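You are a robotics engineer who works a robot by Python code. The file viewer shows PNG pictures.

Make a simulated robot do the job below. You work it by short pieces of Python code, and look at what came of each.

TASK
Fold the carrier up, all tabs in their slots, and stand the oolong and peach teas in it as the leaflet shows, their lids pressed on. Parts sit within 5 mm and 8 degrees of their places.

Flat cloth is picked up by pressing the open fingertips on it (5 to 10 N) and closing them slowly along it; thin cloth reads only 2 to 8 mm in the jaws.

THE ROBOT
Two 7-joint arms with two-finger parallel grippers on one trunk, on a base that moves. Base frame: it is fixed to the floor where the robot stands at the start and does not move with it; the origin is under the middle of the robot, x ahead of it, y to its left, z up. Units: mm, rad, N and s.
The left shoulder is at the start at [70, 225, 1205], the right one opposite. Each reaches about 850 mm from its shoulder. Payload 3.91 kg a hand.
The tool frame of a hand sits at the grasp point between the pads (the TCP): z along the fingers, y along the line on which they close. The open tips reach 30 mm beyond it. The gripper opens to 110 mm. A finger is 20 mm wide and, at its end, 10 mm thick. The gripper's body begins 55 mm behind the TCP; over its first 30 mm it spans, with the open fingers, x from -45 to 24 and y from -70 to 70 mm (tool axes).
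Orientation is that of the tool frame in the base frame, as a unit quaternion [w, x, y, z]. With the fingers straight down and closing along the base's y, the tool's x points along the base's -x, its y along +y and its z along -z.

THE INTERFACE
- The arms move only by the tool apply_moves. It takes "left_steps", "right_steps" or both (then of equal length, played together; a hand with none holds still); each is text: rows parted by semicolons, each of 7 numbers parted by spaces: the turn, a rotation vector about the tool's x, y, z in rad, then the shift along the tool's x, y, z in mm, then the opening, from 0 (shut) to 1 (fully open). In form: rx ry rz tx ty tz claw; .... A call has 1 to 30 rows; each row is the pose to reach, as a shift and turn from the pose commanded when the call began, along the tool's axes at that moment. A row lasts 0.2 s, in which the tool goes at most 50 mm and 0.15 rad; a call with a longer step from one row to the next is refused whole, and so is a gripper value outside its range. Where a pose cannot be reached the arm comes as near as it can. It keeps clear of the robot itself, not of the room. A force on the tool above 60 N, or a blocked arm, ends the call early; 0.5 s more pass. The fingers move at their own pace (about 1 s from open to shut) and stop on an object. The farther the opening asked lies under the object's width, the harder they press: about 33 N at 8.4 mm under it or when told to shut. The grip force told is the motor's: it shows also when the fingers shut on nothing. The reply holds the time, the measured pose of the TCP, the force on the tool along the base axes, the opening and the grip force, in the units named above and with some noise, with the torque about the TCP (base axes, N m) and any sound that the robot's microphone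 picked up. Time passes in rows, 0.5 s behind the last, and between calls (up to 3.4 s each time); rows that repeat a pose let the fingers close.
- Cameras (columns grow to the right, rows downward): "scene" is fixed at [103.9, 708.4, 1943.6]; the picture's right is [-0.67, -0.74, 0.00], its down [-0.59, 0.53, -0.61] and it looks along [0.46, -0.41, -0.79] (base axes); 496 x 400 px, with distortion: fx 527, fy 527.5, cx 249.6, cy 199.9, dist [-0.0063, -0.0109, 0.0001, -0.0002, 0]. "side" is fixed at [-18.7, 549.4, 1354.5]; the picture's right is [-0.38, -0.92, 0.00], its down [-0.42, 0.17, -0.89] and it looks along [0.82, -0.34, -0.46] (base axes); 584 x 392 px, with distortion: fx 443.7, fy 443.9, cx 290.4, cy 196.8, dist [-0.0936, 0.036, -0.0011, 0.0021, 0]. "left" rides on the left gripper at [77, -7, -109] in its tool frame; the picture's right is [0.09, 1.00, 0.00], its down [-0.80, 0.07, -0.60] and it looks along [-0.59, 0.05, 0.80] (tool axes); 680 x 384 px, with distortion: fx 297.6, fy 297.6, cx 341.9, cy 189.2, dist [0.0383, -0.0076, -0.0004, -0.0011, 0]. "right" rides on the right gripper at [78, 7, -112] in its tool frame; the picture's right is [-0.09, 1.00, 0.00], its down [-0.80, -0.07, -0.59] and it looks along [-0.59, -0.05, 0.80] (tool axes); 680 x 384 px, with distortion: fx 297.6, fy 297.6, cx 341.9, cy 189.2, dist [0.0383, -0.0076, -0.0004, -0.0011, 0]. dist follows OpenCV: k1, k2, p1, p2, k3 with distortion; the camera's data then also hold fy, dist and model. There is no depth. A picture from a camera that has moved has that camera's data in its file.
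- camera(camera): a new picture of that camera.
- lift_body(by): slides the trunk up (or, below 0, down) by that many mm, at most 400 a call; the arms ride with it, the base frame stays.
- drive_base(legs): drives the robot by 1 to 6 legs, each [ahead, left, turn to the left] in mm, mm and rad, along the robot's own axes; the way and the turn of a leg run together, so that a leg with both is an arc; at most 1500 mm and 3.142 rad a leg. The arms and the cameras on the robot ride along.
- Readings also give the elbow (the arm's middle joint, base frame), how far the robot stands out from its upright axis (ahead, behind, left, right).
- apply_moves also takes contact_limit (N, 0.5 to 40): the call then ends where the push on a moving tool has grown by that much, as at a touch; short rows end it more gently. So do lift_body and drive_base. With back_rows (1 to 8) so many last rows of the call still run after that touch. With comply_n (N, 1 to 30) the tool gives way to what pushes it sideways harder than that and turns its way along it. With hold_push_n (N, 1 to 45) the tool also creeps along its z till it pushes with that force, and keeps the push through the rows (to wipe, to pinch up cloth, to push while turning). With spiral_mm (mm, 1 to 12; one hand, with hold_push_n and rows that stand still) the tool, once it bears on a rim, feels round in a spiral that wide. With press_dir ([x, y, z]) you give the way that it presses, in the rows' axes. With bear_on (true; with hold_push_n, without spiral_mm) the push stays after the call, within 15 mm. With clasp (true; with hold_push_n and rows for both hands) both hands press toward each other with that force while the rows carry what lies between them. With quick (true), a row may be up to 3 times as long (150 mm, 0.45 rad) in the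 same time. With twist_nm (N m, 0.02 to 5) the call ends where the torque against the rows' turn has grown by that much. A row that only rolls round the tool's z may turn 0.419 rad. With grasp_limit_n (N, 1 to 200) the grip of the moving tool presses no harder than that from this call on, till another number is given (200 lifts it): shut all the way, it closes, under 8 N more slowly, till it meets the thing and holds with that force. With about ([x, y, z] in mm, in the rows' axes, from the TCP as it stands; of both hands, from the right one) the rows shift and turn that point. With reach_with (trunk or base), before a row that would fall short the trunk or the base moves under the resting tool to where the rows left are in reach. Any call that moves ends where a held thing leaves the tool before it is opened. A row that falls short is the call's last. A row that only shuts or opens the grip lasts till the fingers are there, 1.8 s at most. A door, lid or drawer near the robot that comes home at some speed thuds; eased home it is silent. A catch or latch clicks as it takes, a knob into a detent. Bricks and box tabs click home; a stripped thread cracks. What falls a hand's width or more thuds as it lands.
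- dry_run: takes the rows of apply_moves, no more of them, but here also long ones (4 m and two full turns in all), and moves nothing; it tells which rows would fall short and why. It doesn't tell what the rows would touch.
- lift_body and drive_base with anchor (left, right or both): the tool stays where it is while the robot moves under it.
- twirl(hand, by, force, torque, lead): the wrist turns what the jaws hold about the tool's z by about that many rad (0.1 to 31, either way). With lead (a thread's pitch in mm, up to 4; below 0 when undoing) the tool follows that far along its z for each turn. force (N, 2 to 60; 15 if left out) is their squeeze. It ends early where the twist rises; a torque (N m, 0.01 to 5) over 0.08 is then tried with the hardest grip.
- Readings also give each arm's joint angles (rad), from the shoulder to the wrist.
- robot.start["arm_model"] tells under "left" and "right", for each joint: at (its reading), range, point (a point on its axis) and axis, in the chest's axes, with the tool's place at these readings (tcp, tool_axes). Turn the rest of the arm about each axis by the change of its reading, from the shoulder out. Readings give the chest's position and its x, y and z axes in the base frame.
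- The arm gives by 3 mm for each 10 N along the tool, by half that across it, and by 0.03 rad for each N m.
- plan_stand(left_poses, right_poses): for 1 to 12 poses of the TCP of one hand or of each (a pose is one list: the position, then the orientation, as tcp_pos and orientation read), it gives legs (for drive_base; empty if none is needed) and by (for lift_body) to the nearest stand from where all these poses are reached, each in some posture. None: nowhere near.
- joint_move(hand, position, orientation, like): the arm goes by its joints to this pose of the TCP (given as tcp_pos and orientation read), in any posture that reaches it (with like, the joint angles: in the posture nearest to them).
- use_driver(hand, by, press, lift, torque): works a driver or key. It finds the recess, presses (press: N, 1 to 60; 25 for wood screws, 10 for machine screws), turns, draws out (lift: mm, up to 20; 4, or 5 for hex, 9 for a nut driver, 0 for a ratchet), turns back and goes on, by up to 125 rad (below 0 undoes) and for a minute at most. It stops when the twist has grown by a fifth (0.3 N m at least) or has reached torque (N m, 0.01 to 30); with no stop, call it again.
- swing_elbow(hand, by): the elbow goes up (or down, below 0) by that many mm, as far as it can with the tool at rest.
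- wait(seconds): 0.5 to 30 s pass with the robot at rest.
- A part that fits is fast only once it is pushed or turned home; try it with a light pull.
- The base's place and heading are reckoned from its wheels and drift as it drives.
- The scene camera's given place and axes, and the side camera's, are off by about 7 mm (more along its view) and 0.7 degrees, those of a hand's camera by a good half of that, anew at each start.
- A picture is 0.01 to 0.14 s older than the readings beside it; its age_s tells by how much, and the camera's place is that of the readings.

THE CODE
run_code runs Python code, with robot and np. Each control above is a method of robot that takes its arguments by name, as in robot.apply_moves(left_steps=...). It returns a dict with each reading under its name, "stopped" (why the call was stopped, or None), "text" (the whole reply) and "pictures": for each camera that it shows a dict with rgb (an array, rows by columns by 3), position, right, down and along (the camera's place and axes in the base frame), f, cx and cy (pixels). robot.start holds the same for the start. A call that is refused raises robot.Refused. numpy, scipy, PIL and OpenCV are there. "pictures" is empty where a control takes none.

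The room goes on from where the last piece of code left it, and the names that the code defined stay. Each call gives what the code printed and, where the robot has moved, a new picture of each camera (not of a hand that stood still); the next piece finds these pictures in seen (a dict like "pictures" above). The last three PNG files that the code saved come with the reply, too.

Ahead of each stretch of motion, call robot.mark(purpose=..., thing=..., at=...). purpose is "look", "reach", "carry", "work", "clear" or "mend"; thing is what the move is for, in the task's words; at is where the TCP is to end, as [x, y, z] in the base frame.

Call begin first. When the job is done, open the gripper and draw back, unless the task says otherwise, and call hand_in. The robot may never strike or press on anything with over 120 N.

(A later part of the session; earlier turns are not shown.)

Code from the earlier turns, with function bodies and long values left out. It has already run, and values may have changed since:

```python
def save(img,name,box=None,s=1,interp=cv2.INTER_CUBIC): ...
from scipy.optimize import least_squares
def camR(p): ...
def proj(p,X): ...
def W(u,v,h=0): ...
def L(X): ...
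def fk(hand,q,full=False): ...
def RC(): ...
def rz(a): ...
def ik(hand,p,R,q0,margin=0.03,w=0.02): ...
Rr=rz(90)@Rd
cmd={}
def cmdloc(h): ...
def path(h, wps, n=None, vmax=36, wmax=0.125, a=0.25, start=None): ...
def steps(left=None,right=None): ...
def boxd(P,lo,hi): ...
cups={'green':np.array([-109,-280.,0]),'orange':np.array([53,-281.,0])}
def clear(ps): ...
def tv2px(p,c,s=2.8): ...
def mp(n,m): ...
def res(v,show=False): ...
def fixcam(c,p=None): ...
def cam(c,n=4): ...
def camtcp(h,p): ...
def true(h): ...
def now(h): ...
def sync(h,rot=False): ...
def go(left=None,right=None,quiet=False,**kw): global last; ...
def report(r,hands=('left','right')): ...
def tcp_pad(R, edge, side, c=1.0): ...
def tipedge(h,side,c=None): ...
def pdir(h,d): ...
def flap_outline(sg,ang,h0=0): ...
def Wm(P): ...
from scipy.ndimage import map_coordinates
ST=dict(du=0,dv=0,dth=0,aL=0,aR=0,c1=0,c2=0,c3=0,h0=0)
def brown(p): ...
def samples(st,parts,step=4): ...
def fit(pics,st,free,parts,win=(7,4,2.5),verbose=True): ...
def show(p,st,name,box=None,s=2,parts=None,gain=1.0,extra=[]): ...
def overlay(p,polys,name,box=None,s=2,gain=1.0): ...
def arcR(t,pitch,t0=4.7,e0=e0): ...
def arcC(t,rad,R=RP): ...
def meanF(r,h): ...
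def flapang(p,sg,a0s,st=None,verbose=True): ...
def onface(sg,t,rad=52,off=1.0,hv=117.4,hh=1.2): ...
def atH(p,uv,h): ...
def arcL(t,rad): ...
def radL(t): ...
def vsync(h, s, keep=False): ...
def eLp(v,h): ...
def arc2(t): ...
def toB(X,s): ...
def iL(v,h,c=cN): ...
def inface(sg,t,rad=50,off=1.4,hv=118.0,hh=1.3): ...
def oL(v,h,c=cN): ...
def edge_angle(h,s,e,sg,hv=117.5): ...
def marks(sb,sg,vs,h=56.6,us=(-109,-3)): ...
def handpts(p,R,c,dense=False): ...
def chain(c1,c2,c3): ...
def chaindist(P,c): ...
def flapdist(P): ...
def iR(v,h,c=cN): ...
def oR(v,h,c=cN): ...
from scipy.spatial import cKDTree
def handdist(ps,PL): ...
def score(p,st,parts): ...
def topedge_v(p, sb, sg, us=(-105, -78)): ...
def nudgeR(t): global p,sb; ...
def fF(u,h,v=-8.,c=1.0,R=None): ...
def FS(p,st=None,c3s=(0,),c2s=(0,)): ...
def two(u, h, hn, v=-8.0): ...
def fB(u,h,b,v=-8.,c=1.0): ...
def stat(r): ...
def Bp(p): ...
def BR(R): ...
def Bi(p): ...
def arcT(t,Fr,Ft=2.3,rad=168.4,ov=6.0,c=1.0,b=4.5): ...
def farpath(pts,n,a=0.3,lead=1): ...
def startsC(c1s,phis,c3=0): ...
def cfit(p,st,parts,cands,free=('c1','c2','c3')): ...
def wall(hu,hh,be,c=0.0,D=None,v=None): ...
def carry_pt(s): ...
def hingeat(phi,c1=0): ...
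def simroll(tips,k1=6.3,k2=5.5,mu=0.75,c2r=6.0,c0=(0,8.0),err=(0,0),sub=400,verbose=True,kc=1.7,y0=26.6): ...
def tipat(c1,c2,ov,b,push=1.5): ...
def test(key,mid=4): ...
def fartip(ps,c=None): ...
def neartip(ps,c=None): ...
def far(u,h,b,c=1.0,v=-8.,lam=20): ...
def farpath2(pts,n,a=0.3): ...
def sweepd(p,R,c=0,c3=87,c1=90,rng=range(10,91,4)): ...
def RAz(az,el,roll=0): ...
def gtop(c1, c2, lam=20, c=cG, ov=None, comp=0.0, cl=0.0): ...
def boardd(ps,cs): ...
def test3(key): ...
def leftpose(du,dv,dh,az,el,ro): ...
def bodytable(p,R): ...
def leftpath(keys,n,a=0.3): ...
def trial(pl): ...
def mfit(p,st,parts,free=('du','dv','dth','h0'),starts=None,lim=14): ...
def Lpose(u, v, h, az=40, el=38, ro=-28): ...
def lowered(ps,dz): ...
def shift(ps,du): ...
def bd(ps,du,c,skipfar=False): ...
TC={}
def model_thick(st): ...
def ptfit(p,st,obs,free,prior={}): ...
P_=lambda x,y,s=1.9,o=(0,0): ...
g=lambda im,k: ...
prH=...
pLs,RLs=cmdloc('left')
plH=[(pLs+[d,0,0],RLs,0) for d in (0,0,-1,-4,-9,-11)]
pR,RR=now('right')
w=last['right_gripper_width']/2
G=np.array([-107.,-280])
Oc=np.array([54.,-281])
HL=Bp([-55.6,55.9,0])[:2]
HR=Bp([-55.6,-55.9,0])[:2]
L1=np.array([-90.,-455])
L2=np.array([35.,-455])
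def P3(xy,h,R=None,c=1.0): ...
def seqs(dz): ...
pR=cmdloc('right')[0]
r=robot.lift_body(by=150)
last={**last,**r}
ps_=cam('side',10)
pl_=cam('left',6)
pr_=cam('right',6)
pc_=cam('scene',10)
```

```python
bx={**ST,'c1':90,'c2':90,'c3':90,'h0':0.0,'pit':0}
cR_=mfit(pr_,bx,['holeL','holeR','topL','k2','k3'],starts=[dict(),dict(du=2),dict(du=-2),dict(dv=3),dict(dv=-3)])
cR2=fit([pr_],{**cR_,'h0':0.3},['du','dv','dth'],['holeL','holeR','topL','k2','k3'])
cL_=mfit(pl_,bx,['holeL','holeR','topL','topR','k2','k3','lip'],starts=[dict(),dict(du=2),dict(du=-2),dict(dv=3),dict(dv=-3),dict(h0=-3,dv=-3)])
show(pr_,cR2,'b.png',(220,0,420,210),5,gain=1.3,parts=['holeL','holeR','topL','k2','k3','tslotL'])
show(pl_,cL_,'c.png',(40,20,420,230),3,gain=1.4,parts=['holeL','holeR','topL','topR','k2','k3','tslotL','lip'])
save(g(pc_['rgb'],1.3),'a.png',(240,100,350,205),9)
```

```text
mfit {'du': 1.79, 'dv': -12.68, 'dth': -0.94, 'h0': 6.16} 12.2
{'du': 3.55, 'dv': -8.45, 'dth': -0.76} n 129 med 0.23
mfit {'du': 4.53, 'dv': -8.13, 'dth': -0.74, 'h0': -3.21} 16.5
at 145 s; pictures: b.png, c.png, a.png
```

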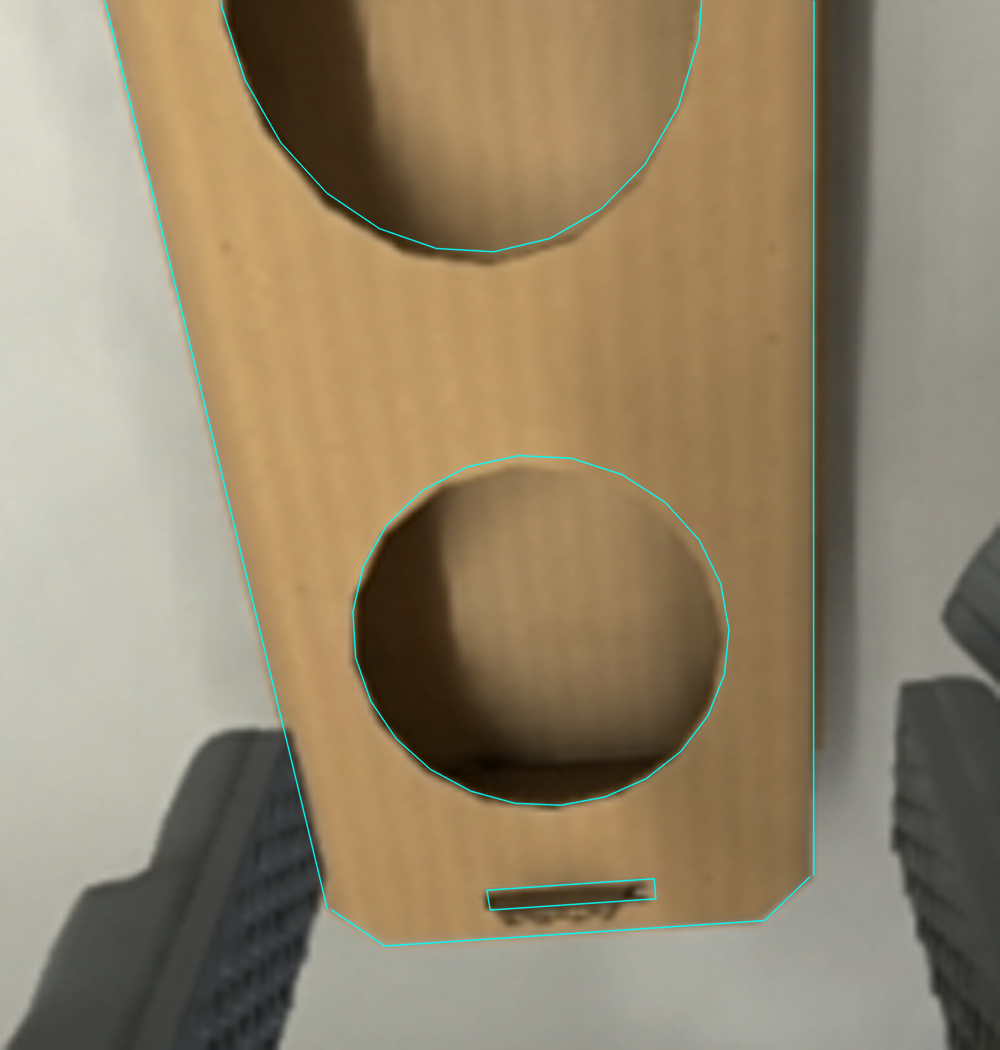

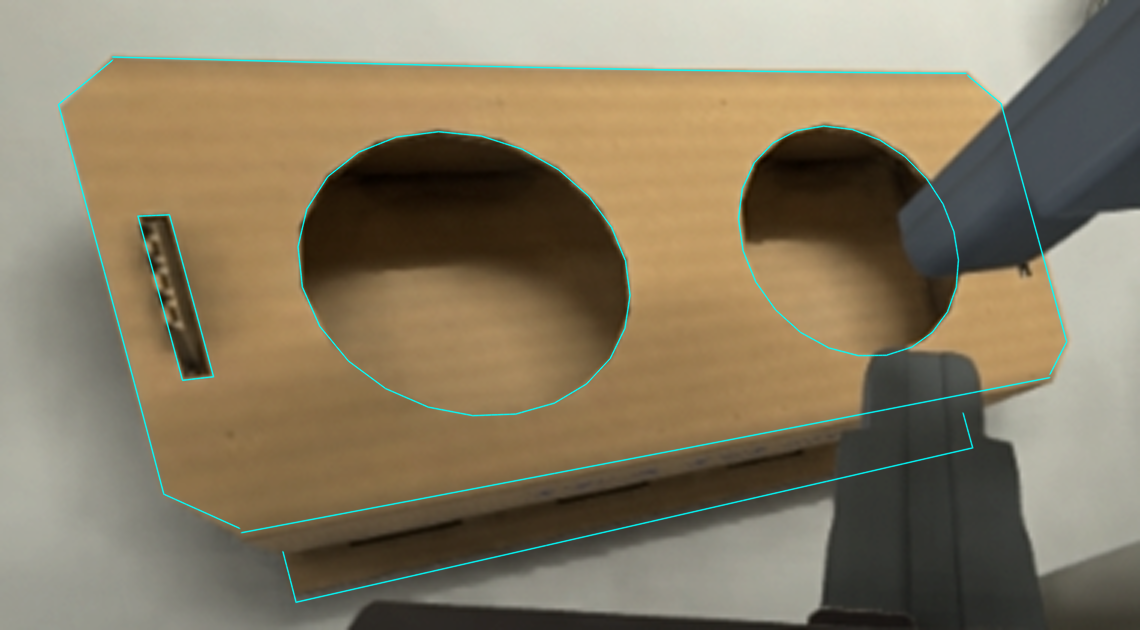

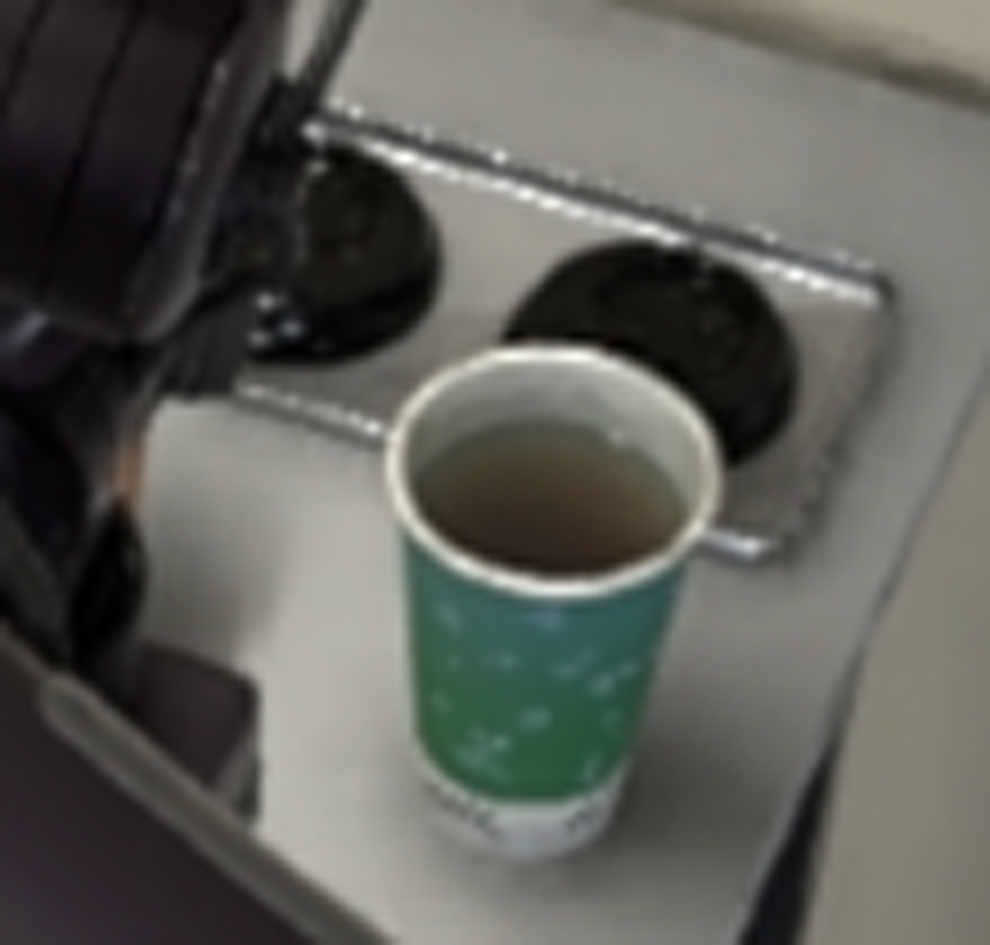

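```python
cS=mfit(ps_,{**bx,'du':0,'dv':0,'h0':2.3,'dth':-0.7},['holeL','holeR','topL','k2','lipB','lipL','backL'],free=('du','dv','dth'),starts=[dict(),dict(dv=-3),dict(dv=-6),dict(du=3,dv=-3)])
cS2=mfit(ps_,cS,['holeL','holeR','topL','k2','lipB','lipL','backL'],free=('du','dv','dth','h0'))
show(ps_,cS,'a.png',(200,200,360,330),6.5,gain=1.7,parts=['holeL','holeR','topL','topR','k2','k3','lipB','lipL','backL','frontL','frontR','tslotL'])
def circ(c,r,h,n=72): t=np.linspace(0,2*np.pi,n+1); return np.c_[c[0]+r*np.cos(t),c[1]+r*np.sin(t),np.full(n+1,h)]
def ridge(p,c,r,h,win=5,n=60,mode='white',mask=None):
    # points of the bright rim near a guessed circle
    im=p['rgb'].astype(float); b=im.min(2) if mode=='white' else -im.mean(2)
    X=circ(c,r,h,n)[:-1]; uv=proj(p,Wm(X)); uo=proj(p,Wm(circ(c,r+0.5,h,n)[:-1])); t=np.roll(uv,-1,0)-np.roll(uv,1,0); nr=np.c_[t[:,1],-t[:,0]]; nr/=np.linalg.norm(nr,axis=1)[:,None]; nr*=np.sign(((uo-uv)*nr).sum(1))[:,None]
    ss=np.arange(-win,win+.01,0.2); Qp=uv[:,None]+nr[:,None]*ss[None,:,None]; pr=map_coordinates(b,[Qp[...,1],Qp[...,0]],order=3,cval=np.nan)
    return X,uv,nr,ss,pr
def rimfit(pics,c,r,h,free=(0,1,2,3),wins=(6,3,2),prior=None,verbose=True):
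    x=np.array([c[0],c[1],r,h],float)
    for w in wins:
        ob=[]
        for p in pics:
            X,uv,nr,ss,pr=ridge(p,x[:2],x[2],x[3],w+2); k=8
            sc=pr[:,k:-k]-0.5*(pr[:,:-2*k]+pr[:,2*k:]); sc=np.nan_to_num(sc); i=sc.argmax(1); ok=(sc.max(1)>12)&(i>0)&(i<sc.shape[1]-1)
            ob.append((ok,uv+nr*ss[k:-k][i][:,None],nr))
        def f(y):
            z=x.copy(); z[list(free)]=y; X=circ(z[:2],z[2],z[3],60)[:-1]
            return np.concatenate([((proj(p,Wm(X))-e)*n).sum(1)[ok] for p,(ok,e,n) in zip(pics,ob)])
        s=least_squares(f,x[list(free)],loss='cauchy',f_scale=0.5); x[list(free)]=s.x
    if verbose: print('rim',x.round(1),'n',len(s.fun),'med',np.median(np.abs(s.fun)).round(2))
    return x
xg=rimfit([pl_,pc_],G,43.5,136)
rimfit([pl_],xg[:2],xg[2],xg[3],free=(0,1,2)); rimfit([pc_],xg[:2],xg[2],xg[3],free=(0,1,2))
overlay(pl_,[(circ(xg[:2],xg[2],xg[3]),(255,0,0)),(circ(xg[:2],30,0),(255,0,0))],'c.png',(420,40,590,170),6,1.2)
```

```text
mfit {'du': -0.37, 'dv': -2.67, 'dth': 0.87} 17.1
Traceback (most recent call last):
  File "code116", line 3, in <module>
    cS2=mfit(ps_,cS,['holeL','holeR','topL','k2','lipB','lipL','backL'],free=('du','dv','dth','h0'))
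  File "code94", line 14, in mfit
    print('mfit',{k:round(float(best[1][k]),2) for k in free},round(best[0],1)); return best[1]
                                ~~~~^^^
TypeError: 'NoneType' object is not subscriptable
at 145 s; pictures: none, as the robot has not moved
```

```python
show(ps_,cS,'a.png',(200,200,360,330),6.5,gain=1.7,parts=['holeL','holeR','topL','topR','k2','k3','lipB','lipL','backL','frontL','frontR','tslotL'])
def circ(c,r,h,n=72): t=np.linspace(0,2*np.pi,n+1); return np.c_[c[0]+r*np.cos(t),c[1]+r*np.sin(t),np.full(n+1,h)]
def ridge(p,c,r,h,win=5,n=60,mode='white'):
    im=p['rgb'].astype(float); b=im.min(2) if mode=='white' else im.mean(2)
    X=circ(c,r,h,n)[:-1]; uv=proj(p,Wm(X)); uo=proj(p,Wm(circ(c,r+0.5,h,n)[:-1])); t=np.roll(uv,-1,0)-np.roll(uv,1,0); nr=np.c_[t[:,1],-t[:,0]]; nr/=np.linalg.norm(nr,axis=1)[:,None]; nr*=np.sign(((uo-uv)*nr).sum(1))[:,None]
    ss=np.arange(-win,win+.01,0.2); Qp=uv[:,None]+nr[:,None]*ss[None,:,None]; pr=map_coordinates(b,[Qp[...,1],Qp[...,0]],order=1,cval=np.nan)
    return X,uv,nr,ss,pr
def rimfit(pics,c,r,h,free=(0,1,2,3),wins=(6,3,2),k=8,verbose=True):
    x=np.array([c[0],c[1],r,h],float)
    for w in wins:
        ob=[]
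        for p in pics:
            X,uv,nr,ss,pr=ridge(p,x[:2],x[2],x[3],w+k*0.2)
            sc=pr[:,k:-k]-np.maximum(pr[:,:-2*k],pr[:,2*k:]); sc=np.nan_to_num(sc); i=sc.argmax(1); ok=(sc.max(1)>6)&(i>0)&(i<sc.shape[1]-1)
            ob.append((ok,uv+nr*ss[k:-k][i][:,None],nr))
        def f(y):
            z=x.copy(); z[list(free)]=y; X=circ(z[:2],z[2],z[3],60)[:-1]
            return np.concatenate([((proj(p,Wm(X))-e)*n).sum(1)[ok] for p,(ok,e,n) in zip(pics,ob)])
        s=least_squares(f,x[list(free)],loss='cauchy',f_scale=0.5); x[list(free)]=s.x
    if verbose: print('rim',x.round(1),'n',len(s.fun),'med',np.median(np.abs(s.fun)).round(2))
    return x
xg=rimfit([pl_,pc_],G,43.5,136,wins=(8,4,2))
rimfit([pl_],xg[:2],xg[2],xg[3],free=(0,1,2)); rimfit([pc_],xg[:2],xg[2],xg[3],free=(0,1,2))
overlay(pl_,[(circ(xg[:2],xg[2],xg[3]),(255,0,0)),(circ(xg[:2],30,0),(255,0,0))],'c.png',(420,40,590,170),6,1.2)
overlay(pc_,[(circ(xg[:2],xg[2],xg[3]),(255,0,0)),(circ(xg[:2],30,0),(255,0,0)),(circ(L1,47,3),(0,255,255)),(circ(L2,47,3),(0,255,255))],'b.png',(240,100,350,205),8,1.2)
```

```text
rim [-106.3 -278.8   43.1  135.6] n 120 med 0.2
rim [-106.1 -278.9   43.2  135.6] n 60 med 0.02
rim [-107.6 -278.7   43.1  135.6] n 60 med 0.16
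at 145 s; pictures: a.png, c.png, b.png
```

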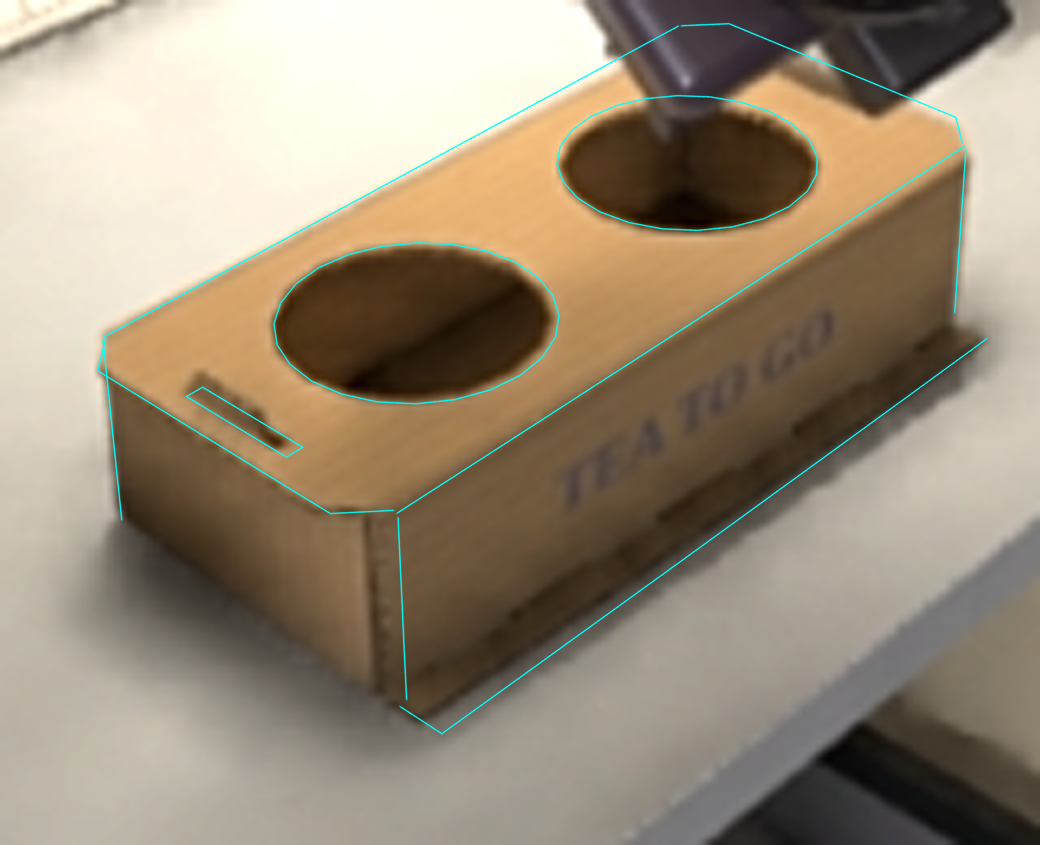

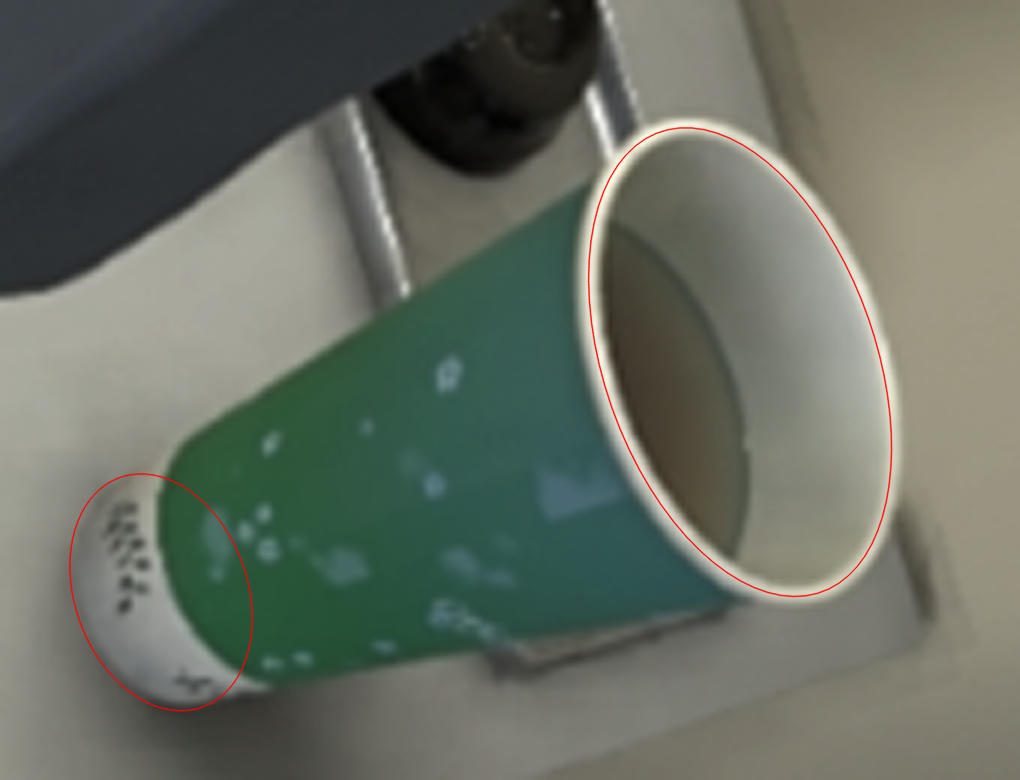

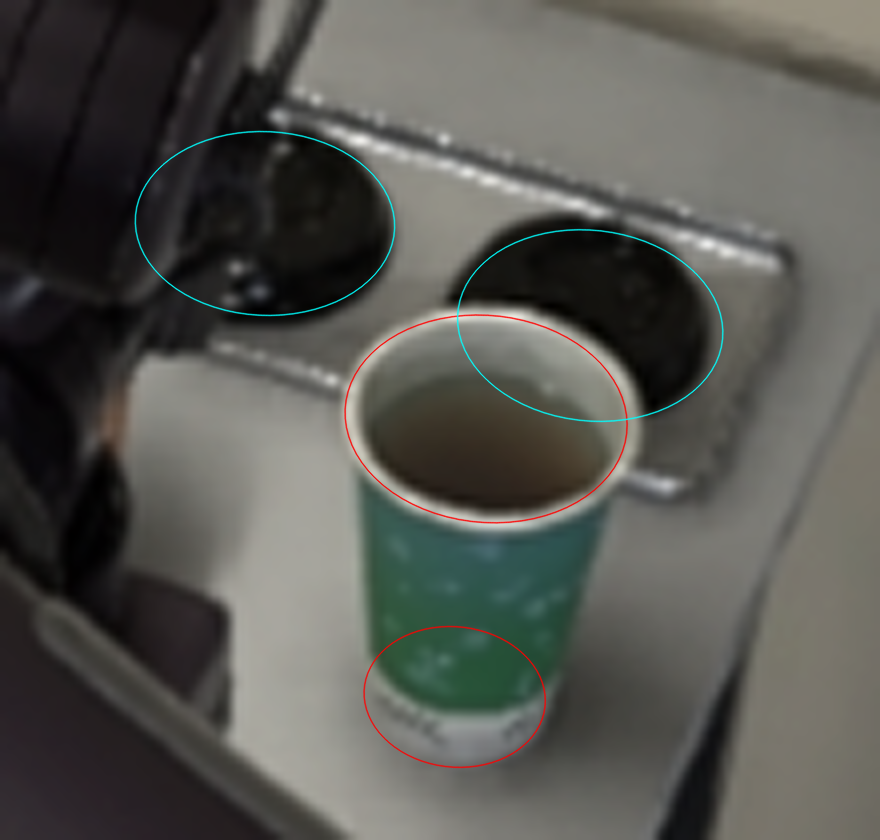

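```python
ST.update(du=3.8,dv=-7.5,dth=-0.75,h0=0.2)
G=np.array([-106.5,-279.]); cups['green'][:2]=G
HL=Bp([-55.6,55.9,0])[:2]; HR=Bp([-55.6,-55.9,0])[:2]; print(HL,HR)
prI=path('right',[P3((-95,-200),222),P3(G,198)],vmax=44,a=0.3); prI=[(p,R,1.0) for p,R,c in prI]; print(len(prI))
def elbow_est(h,ps,q0):
    Cp=np.array(last['chest position']); Ca=np.array(last['chest axes']); out=[]; q=np.array(q0)
    for p,R,c in ps:
        q,e1,e2=ik(h,Ca@(W(*p)-Cp),Ca@RC()@R,q); pts=fk(h,q,True)[2]; out.append((L(Cp+Ca.T@pts[3]).round(0).tolist(),round(e1,1)))
    return out,q
for tgt,az,el,ro in (((-165,200,200),60,15,0),((-165,200,215),60,22,-10),((-170,190,215),55,25,-15),((-175,215,200),55,38,-28)):
    pl=path('left',[(np.array(tgt,float),RAz(az,el,ro),1.0)],n=len(prI),a=0.3)
    e,q=elbow_est('left',pl,last['left_joint angles'])
    print(tgt,az,el,ro,clear(pl[-3:]),e[-1],q.round(2),robot.dry_run(**steps(pl,prI))['text'][:200])
```

```text
[-51.06352822  49.12299243] [-52.52694501 -62.6674294 ]
10
(-165, 200, 200) 60 15 0 {'mw': 116, 'counter': 108, 'table': 172, 'leaflet': 473, 'wall': 741, 'green': 372, 'orange': 434} ([-81.0, 290.0, 476.0], np.float64(110.3)) [ 1.53  0.13 -2.54  2.48 -1.44 -1.98  0.34] left hand would fall short: row 2, 3, 4, 5, 6, 7, 8, 9, 10 (row 2: the arm would meet the robot's body; short by 9.0 mm and 0.035 rad; another posture of the arm reaches the last pose; with reach_with
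(-165, 200, 215) 60 22 -10 {'mw': 116, 'counter': 120, 'table': 183, 'leaflet': 482, 'wall': 739, 'green': 373, 'orange': 433} ([-83.0, 298.0, 465.0], np.float64(105.3)) [ 1.5   0.16 -2.54  2.48 -1.44 -1.98  0.46] left hand would fall short: row 2, 3, 4, 5, 6, 7, 8, 9, 10 (row 2: the arm would meet the robot's body; short by 9.0 mm and 0.035 rad; another posture of the arm reaches the last pose; with reach_with
(-170, 190, 215) 55 25 -15 {'mw': 128, 'counter': 122, 'table': 178, 'leaflet': 483, 'wall': 727, 'green': 362, 'orange': 422} ([-86.0, 311.0, 457.0], np.float64(86.7)) [ 1.47  0.2  -2.54  2.48 -1.44 -1.98  0.54] left hand would fall short: row 2, 3, 4, 5, 6, 7, 8, 9, 10 (row 2: the arm would meet the robot's body; short by 6.0 mm and 0.017 rad; another posture of the arm reaches the last pose; with reach_with
(-175, 215, 200) 55 38 -28 {'mw': 125, 'counter': 93, 'table': 154, 'leaflet': 473, 'wall': 747, 'green': 377, 'orange': 434} ([-90.0, 320.0, 444.0], np.float64(94.5)) [ 1.42  0.23 -2.54  2.48 -1.44 -1.82  0.68] left hand would fall short: row 2, 3, 4, 5, 6, 7, 8, 9, 10 (row 2: the arm would meet the robot's body; short by 8.0 mm and 0.017 rad; another posture of the arm reaches the last pose; with reach_with
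at 145 s; pictures: scene, side
```

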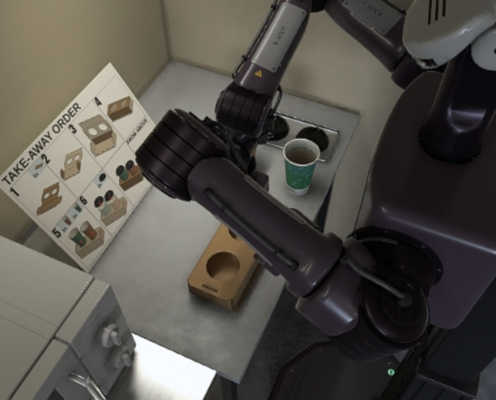

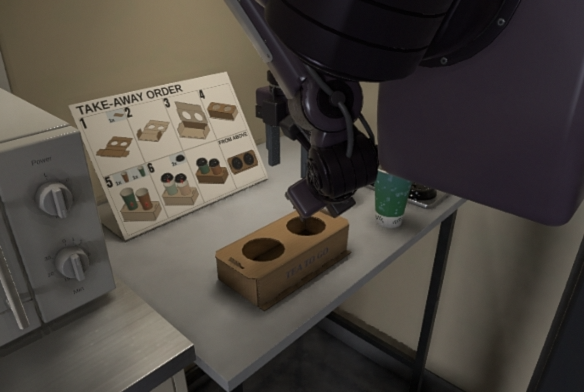

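```python
Cp=np.array(last['chest position']); Ca=np.array(last['chest axes'])
def chk(h,p,R): return Ca@(W(*p)-Cp),Ca@RC()@R
pp_,RR_=fk('left',last['left_joint angles']); print(pp_, chk('left',*now('left'))[0])
PRs=np.vstack([handpts(np.array([HL[0],HL[1],h]),Rr,1.0) for h in (140,180,225)]+[circ(HL,47,h,24) for h in (80,110,140,180,225)])
tR=cKDTree(PRs)
def inview(p,R,X):
    q=TC['left']; Y=((X-p)@R-q['position'])@camR(q).T; return 341.9+297.6*Y[:,0]/Y[:,2],189.2+297.6*Y[:,1]/Y[:,2]
res=[]
import itertools
for u,v,h,az,el,ro in itertools.product((-130,-90,-50),(170,200,230),(110,150,190),(15,30,45,60),(20,35,50),(-20,0)):
    p=np.array([u,v,h],float); R=RAz(az,el,ro); H=handpts(p,R,1.0)
    d=tR.query(H)[0].min(); cl=clear([(p,R,1.0)])
    if d<45 or cl['mw']<45 or cl['counter']<35: continue
    x,y=inview(p,R,np.vstack([circ(HL,47,150,8),circ(HR,47,150,8)])); vis=((x>0)&(x<680)&(y>0)&(y<215)).mean()
    q,e1,e2=ik('left',*chk('left',p,R),np.array(last['left_joint angles']),margin=0.08)
    if e1<1 and e2<0.01: res.append((round(vis,2),round(float(np.abs(q-last['left_joint angles']).sum()),2),(u,v,h,az,el,ro),round(d),cl['mw'],L(Cp+Ca.T@fk('left',q,True)[2][3]).round(0).tolist(),q.round(2).tolist()))
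res.sort(key=lambda x:(-x[0],x[1]))
for x in res[:12]: print(x)
res.sort(key=lambda x:x[1]); print()
for x in res[:5]: print(x)
```

```text
[ 300.2942799   -28.55659065 -316.54003298] [ 303.86751632  -28.8228927  -317.26758292]
(np.float64(0.39), 4.49, (-90, 230, 150, 30, 50, -20), 67, 48, [-338.0, 558.0, 491.0], [1.65, 1.47, -2.49, 2.41, -0.1, -0.56, -1.48])
(np.float64(0.33), 5.83, (-90, 200, 150, 60, 35, -20), 54, 49, [-333.0, 557.0, 489.0], [1.6, 1.46, -2.49, 2.23, 0.01, 0.07, -1.89])
(np.float64(0.28), 4.5, (-90, 200, 150, 45, 50, -20), 47, 61, [-308.0, 552.0, 498.0], [1.71, 1.37, -2.49, 2.37, -0.18, -0.39, -1.54])
(np.float64(0.22), 4.56, (-90, 200, 150, 30, 50, 0), 48, 66, [-290.0, 547.0, 493.0], [1.63, 1.31, -2.49, 2.42, -0.04, -0.66, -1.74])
(np.float64(0.17), 9.59, (-90, 200, 190, 45, 50, 0), 46, 63, [-420.0, 517.0, 353.0], [-0.39, 1.03, 0.02, 2.43, -0.92, -0.47, -2.0])
(np.float64(0.11), 4.76, (-90, 200, 150, 60, 50, -20), 60, 46, [-306.0, 552.0, 504.0], [1.79, 1.37, -2.49, 2.29, -0.3, -0.14, -1.69])
(np.float64(0.11), 4.84, (-90, 230, 150, 30, 50, 0), 75, 45, [-338.0, 558.0, 491.0], [1.65, 1.47, -2.49, 2.41, -0.1, -0.56, -1.83])
(np.float64(0.11), 4.89, (-90, 170, 150, 60, 50, 0), 52, 67, [-267.0, 539.0, 510.0], [1.76, 1.23, -2.49, 2.3, -0.23, -0.22, -1.95])
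(np.float64(0.11), 5.04, (-90, 200, 190, 60, 50, 0), 56, 52, [-333.0, 557.0, 506.0], [1.95, 1.46, -2.49, 2.38, -0.47, -0.12, -1.96])
(np.float64(0.06), 4.85, (-90, 200, 150, 45, 50, 0), 62, 63, [-308.0, 552.0, 498.0], [1.71, 1.37, -2.49, 2.37, -0.18, -0.39, -1.89])
(np.float64(0.0), 4.69, (-130, 170, 150, 60, 50, -20), 57, 96, [-302.0, 551.0, 497.0], [1.69, 1.35, -2.49, 2.4, -0.23, -0.29, -1.72])
(np.float64(0.0), 4.91, (-130, 200, 150, 60, 50, -20), 72, 83, [-348.0, 559.0, 493.0], [1.73, 1.51, -2.49, 2.39, -0.32, -0.2, -1.8])

(np.float64(0.39), 4.49, (-90, 230, 150, 30, 50, -20), 67, 48, [-338.0, 558.0, 491.0], [1.65, 1.47, -2.49, 2.41, -0.1, -0.56, -1.48])
(np.float64(0.28), 4.5, (-90, 200, 150, 45, 50, -20), 47, 61, [-308.0, 552.0, 498.0], [1.71, 1.37, -2.49, 2.37, -0.18, -0.39, -1.54])
(np.float64(0.22), 4.56, (-90, 200, 150, 30, 50, 0), 48, 66, [-290.0, 547.0, 493.0], [1.63, 1.31, -2.49, 2.42, -0.04, -0.66, -1.74])
(np.float64(0.0), 4.69, (-130, 170, 150, 60, 50, -20), 57, 96, [-302.0, 551.0, 497.0], [1.69, 1.35, -2.49, 2.4, -0.23, -0.29, -1.72])
(np.float64(0.11), 4.76, (-90, 200, 150, 60, 50, -20), 60, 46, [-306.0, 552.0, 504.0], [1.79, 1.37, -2.49, 2.29, -0.3, -0.14, -1.69])
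at 145 s; pictures: none, as the robot has not moved
```

```python
PRs=np.vstack([handpts(np.array([*c,h]),Rr,1.0) for h in (140,180,225) for c in (HL,HR,(HL+HR)/2,(HR+G)/2)]+[circ(c,47,h,24) for h in (80,110,140,180,225) for c in (HL,HR,(HL+HR)/2,(HR+G)/2)]+[np.array([Bp([u,v,h]) for u in (-124,-110,-55,0) for v in np.linspace(-129,129,14) for h in (0,30,64)])])
tR=cKDTree(PRs); q0=np.array(last['left_joint angles']); res=[]
for u,v,h,az,el,ro in itertools.product((-230,-200,-170,-140),(40,90,140,190),(50,90,130,170),(20,40,60),(40,55,70),(-28,)):
    p=np.array([u,v,h],float); R=RAz(az,el,ro); H=handpts(p,R,1.0)
    d=tR.query(H)[0].min()
    if d<55: continue
    cl=clear([(p,R,1.0)])
    if cl['mw']<45 or cl['counter']<35 or cl['table']<20: continue
    q,e1,e2=ik('left',*chk('left',p,R),q0,margin=0.06)
    if e1<1 and e2<0.01: res.append((round(float(np.abs(q-q0).sum()),2),(u,v,h,az,el,ro),round(d),cl['mw'],L(Cp+Ca.T@fk('left',q,True)[2][3]).round(0).tolist(),q.round(2).tolist()))
res.sort(key=lambda x:x[0]); print(len(res))
n=0
for x in res[:40]:
    u,v,h,az,el,ro=x[1]
    pl=path('left',[(np.array([u,v,h],float),RAz(az,el,ro),1.0)],n=10,a=0.3)
    t=robot.dry_run(**steps(pl,None))['text']
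    if 'every' in t: print(x); n+=1
    if n>=8: break
print(n,res[:3])
```

```text
40
(1.11, (-230, 40, 90, 40, 55, -28), 56, 266, [-81.0, 242.0, 469.0], [1.51, -0.02, -2.45, 2.3, -0.65, -1.2, 0.16])
(1.67, (-230, 140, 50, 20, 70, -28), 61, 185, [-96.0, 345.0, 449.0], [1.43, 0.32, -2.51, 2.3, -0.69, -1.04, 0.23])
(2.25, (-230, 90, 50, 20, 55, -28), 78, 237, [-108.0, 312.0, 384.0], [1.21, 0.21, -2.41, 2.2, -0.82, -1.42, 0.32])
(2.49, (-200, 190, 90, 20, 70, -28), 56, 132, [-175.0, 480.0, 482.0], [1.54, 0.86, -2.51, 2.44, -0.5, -0.95, -0.37])
(2.92, (-230, 40, 50, 20, 55, -28), 75, 271, [-139.0, 324.0, 334.0], [1.0, 0.26, -2.17, 2.11, -0.87, -1.46, 0.1])
(3.46, (-230, 40, 90, 20, 55, -28), 75, 271, [-166.0, 372.0, 323.0], [0.9, 0.44, -2.02, 2.25, -0.68, -1.53, -0.28])
(7.74, (-170, 190, 130, 40, 70, -28), 68, 112, [-370.0, 510.0, 337.0], [-0.04, 1.02, -0.51, 2.45, -1.25, -0.83, -1.05])
7 [(1.11, (-230, 40, 90, 40, 55, -28), 56, 266, [-81.0, 242.0, 469.0], [1.51, -0.02, -2.45, 2.3, -0.65, -1.2, 0.16]), (1.5, (-230, 40, 130, 40, 40, -28), 71, 267, [-84.0, 216.0, 466.0], [1.5, -0.11, -2.51, 2.37, -0.74, -1.55, 0.36]), (1.67, (-230, 140, 50, 20, 70, -28), 61, 185, [-96.0, 345.0, 449.0], [1.43, 0.32, -2.51, 2.3, -0.69, -1.04, 0.23])]
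at 145 s; pictures: scene, side
```

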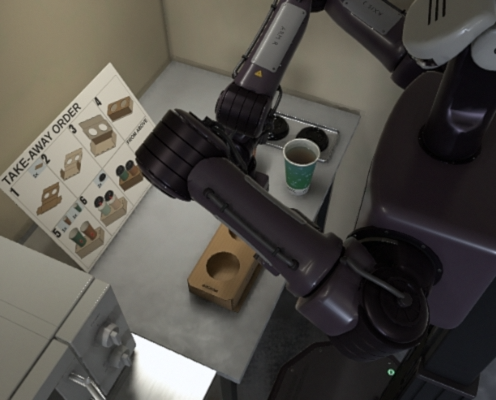

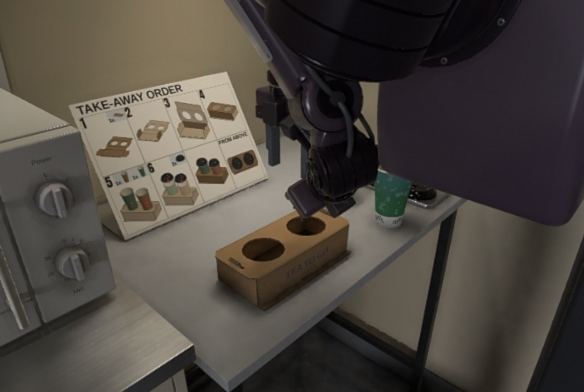

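```python
plI=path('left',[(np.array([-232,42,92.]),RAz(40,54,-28),1.0)],n=len(prI),a=0.3)
plI=[(p,R,1.0 if i>1 else 0.0) for i,(p,R,c) in enumerate(plI)]
print([handdist([a],handpts(*b)) for a,b in zip(prI,plI)],clear(prI),clear(plI))
t=robot.dry_run(**steps(plI,prI))['text']; print(t); assert 'every' in t
robot.mark(purpose='reach',thing='oolong tea',at=[float(x) for x in W(*prI[-1][0])])
r=go(left=plI,right=prI)
pr_=cam('right',6); pc_=cam('scene',8); ps_=cam('side',8)
xr=rimfit([pr_],G,43.1,135.6,free=(0,1),wins=(10,4,2),k=14); xr2=rimfit([pr_],xr[:2],43.1,135.6,free=(0,1,3),k=14)
overlay(pr_,[(circ(xr[:2],xr[2],xr[3]),(255,0,0)),(circ(Oc,43.1,135.6),(0,255,255))],'b.png',None,1.7,1.2)
```

```text
[6, 15, 29, 61, 104, 149, 194, 229, 250, 257] {'mw': 252, 'counter': 298, 'table': 171, 'leaflet': 322, 'wall': 219, 'green': 32, 'orange': 58} {'mw': 236, 'counter': 170, 'table': 53, 'leaflet': 379, 'wall': 562, 'green': 187, 'orange': 264}
every row is in reach
t 150.7 stopped None
left tcp [-235.2   39.1   93.9] cmd [-232.   42.   92.] drot [-0.9   1.39  0.1 ] F [ 0.3 -0.3 -0.7] T [ 0.03  0.01 -0.02] w 110.1 g 0.1 elbow [-237.  438.  308.] q [ 0.68  0.67 -2.2   2.3   0.9  -1.09 -2.13]
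right tcp [-106.6 -281.4  196.9] cmd [-106.5 -279.   198. ] drot [-0.1  -0.47 -0.32] F [-0.2 -0.1  0.5] T [ 0.02 -0.02  0.  ] w 109.8 g 0.0 elbow [-308. -479.  527.] q [ 2.01  1.39 -2.22  2.25 -1.35 -0.08  0.84]
rim [-106.5 -280.4   43.1  135.6] n 45 med 0.32
rim [-106.2 -280.1   43.1  134.4] n 46 med 0.21
at 151 s; pictures: scene, right, left, side, b.png
```

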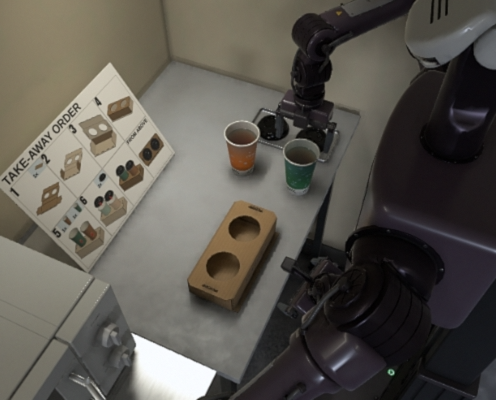

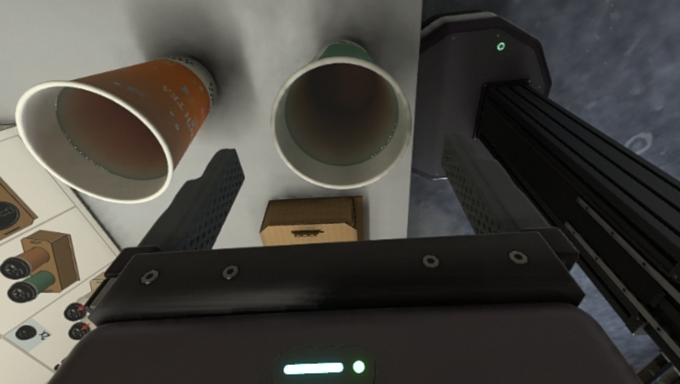

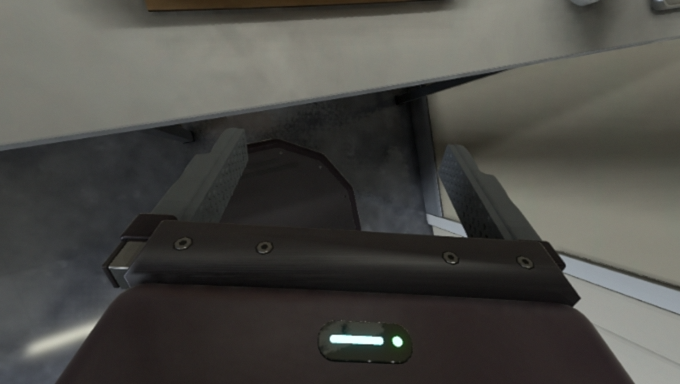

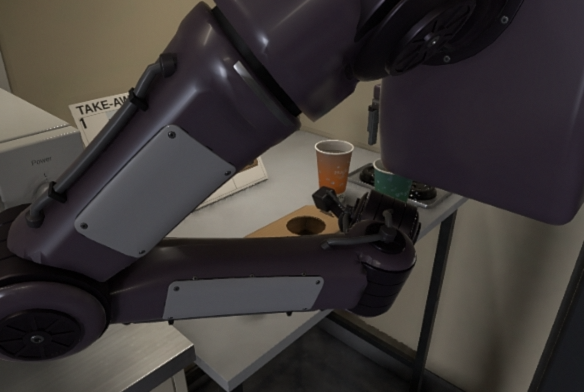

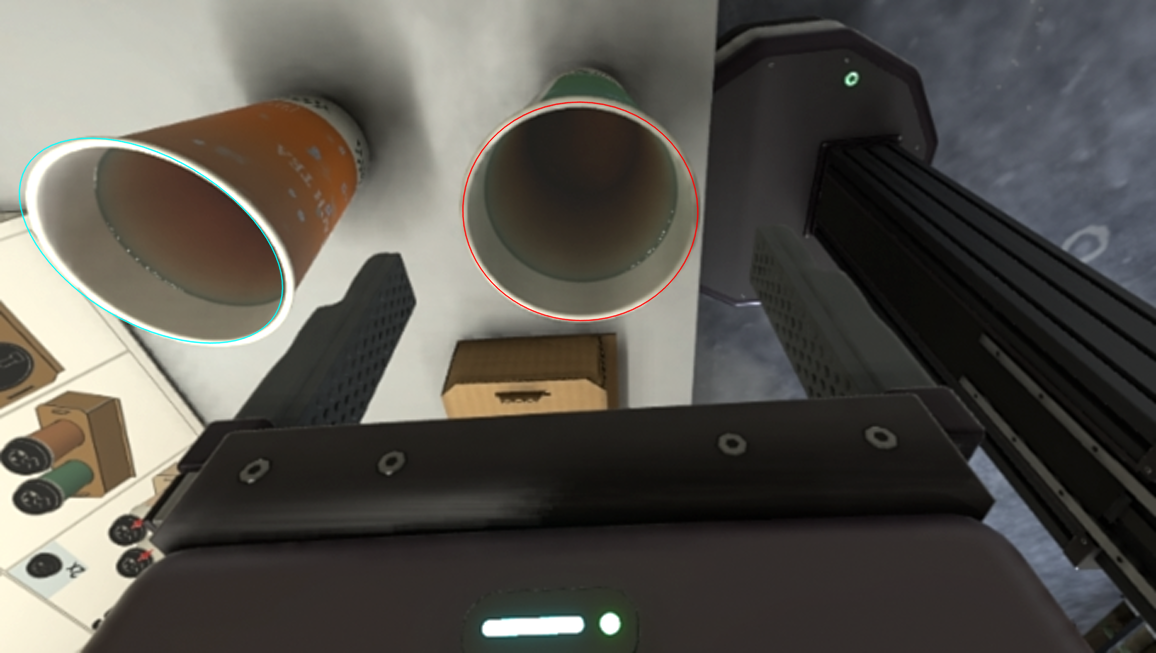

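```python
xo=rimfit([pr_],Oc,43.1,135.0,free=(0,1),wins=(8,4,2),k=18); xo2=rimfit([pr_,pc_],xo[:2],43.1,135.0,free=(0,1,3),wins=(3,2),k=12)
Oc=xo2[:2].copy()
tg=P3((-106.3,-278.6),137.0)
prJ=path('right',[tg],n=4,a=0.35)+[(tg[0],Rr,0.0)]*3
robot.mark(purpose='reach',thing='oolong tea',at=[float(x) for x in W(*tg[0])])
r=go(right=prJ,grasp_limit_n=12)
pr_=cam('right',6); pc_=cam('scene',8)
xr=rimfit([pr_],(-106.3,-280),43.1,135,free=(0,1,3),wins=(10,4,2),k=22)
overlay(pr_,[(circ(xr[:2],xr[2],xr[3]),(255,0,0))],'b.png',None,1.7,1.2)
```

```text
rim [  51.7 -279.3   43.1  135. ] n 60 med 0.2
rim [  52.5 -279.    43.1  134.4] n 120 med 0.19
t 154.9 stopped None
left tcp [-235.3   39.3   93.8] cmd [-232.   42.   92.] drot [-0.87  1.39  0.09] F [-0.2 -0.2 -0.9] T [-0.03  0.01 -0.02] w 110.1 g 0.0 elbow [-234.  435.  306.] q [ 0.69  0.67 -2.2   2.31  0.91 -1.09 -2.14]
right tcp [-107.4 -280.   139. ] cmd [-106.3 -278.6  137. ] drot [-0.04 -0.3  -0.35] F [-0.3 -0.3  1.1] T [-0.03 -0.05 -0.05] w 81.3 g 9.0 elbow [-295. -475.  512.] q [ 1.81  1.34 -2.22  2.17 -1.19 -0.19  0.79]
  > left_mean force: [0.04, -0.08, -0.04]
  > right_mean force: [-0.14, 0.16, 0.39]
rim [-106.9 -277.7   43.1  131.3] n 18 med 0.38
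at 155 s; pictures: scene, right, side, b.png
```

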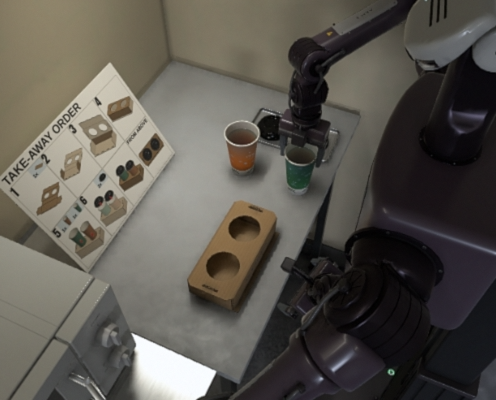

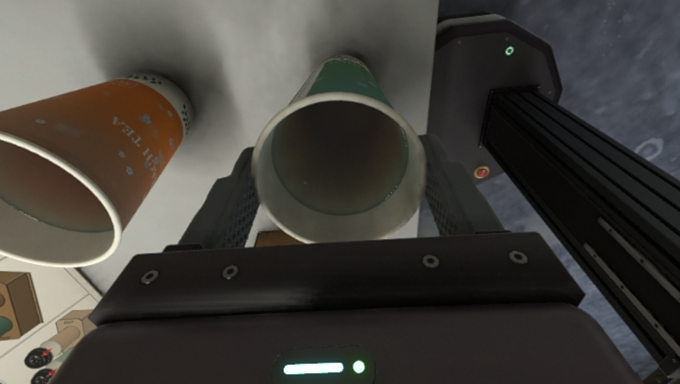

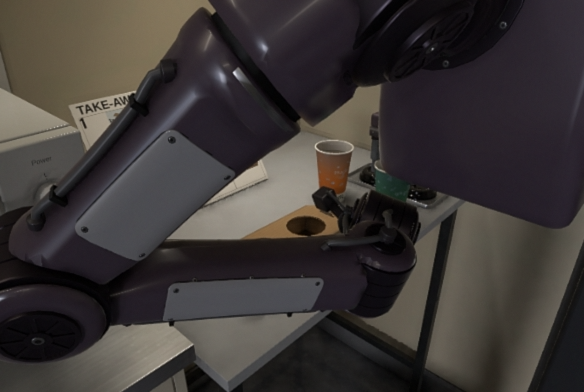

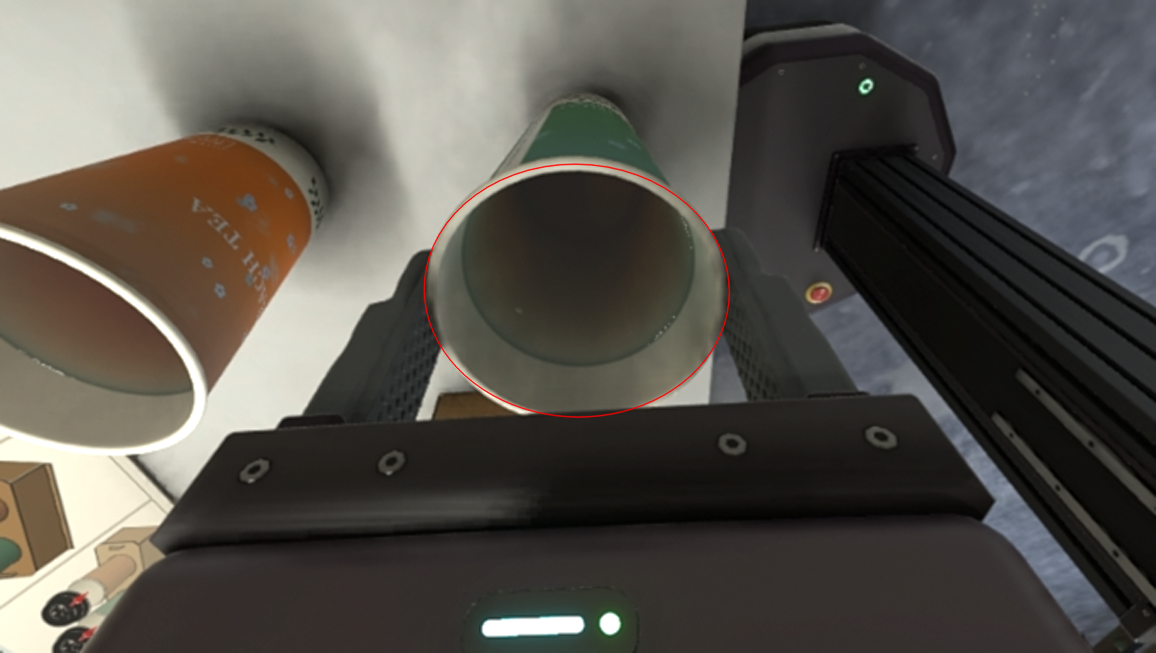

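```python
save(g(pr_['rgb'],1.5),'a.png',(220,40,470,260),4.5)
overlay(pr_,[(circ((-106.6,-280),43.1,134.4),(255,0,0)),(circ((-106.6,-280),44.8,134.4),(0,255,255)),(circ((-106.6,-280),38,100),(0,255,0))],'b.png',(220,40,470,260),4.5,1.5)
rr=robot.camera(camera='right'); print([k for k in rr if k!='pictures'], rr['text'][:400])
```

```text
['stopped', 'text', 'taken'] taken
at 155 s; pictures: a.png, b.png
```

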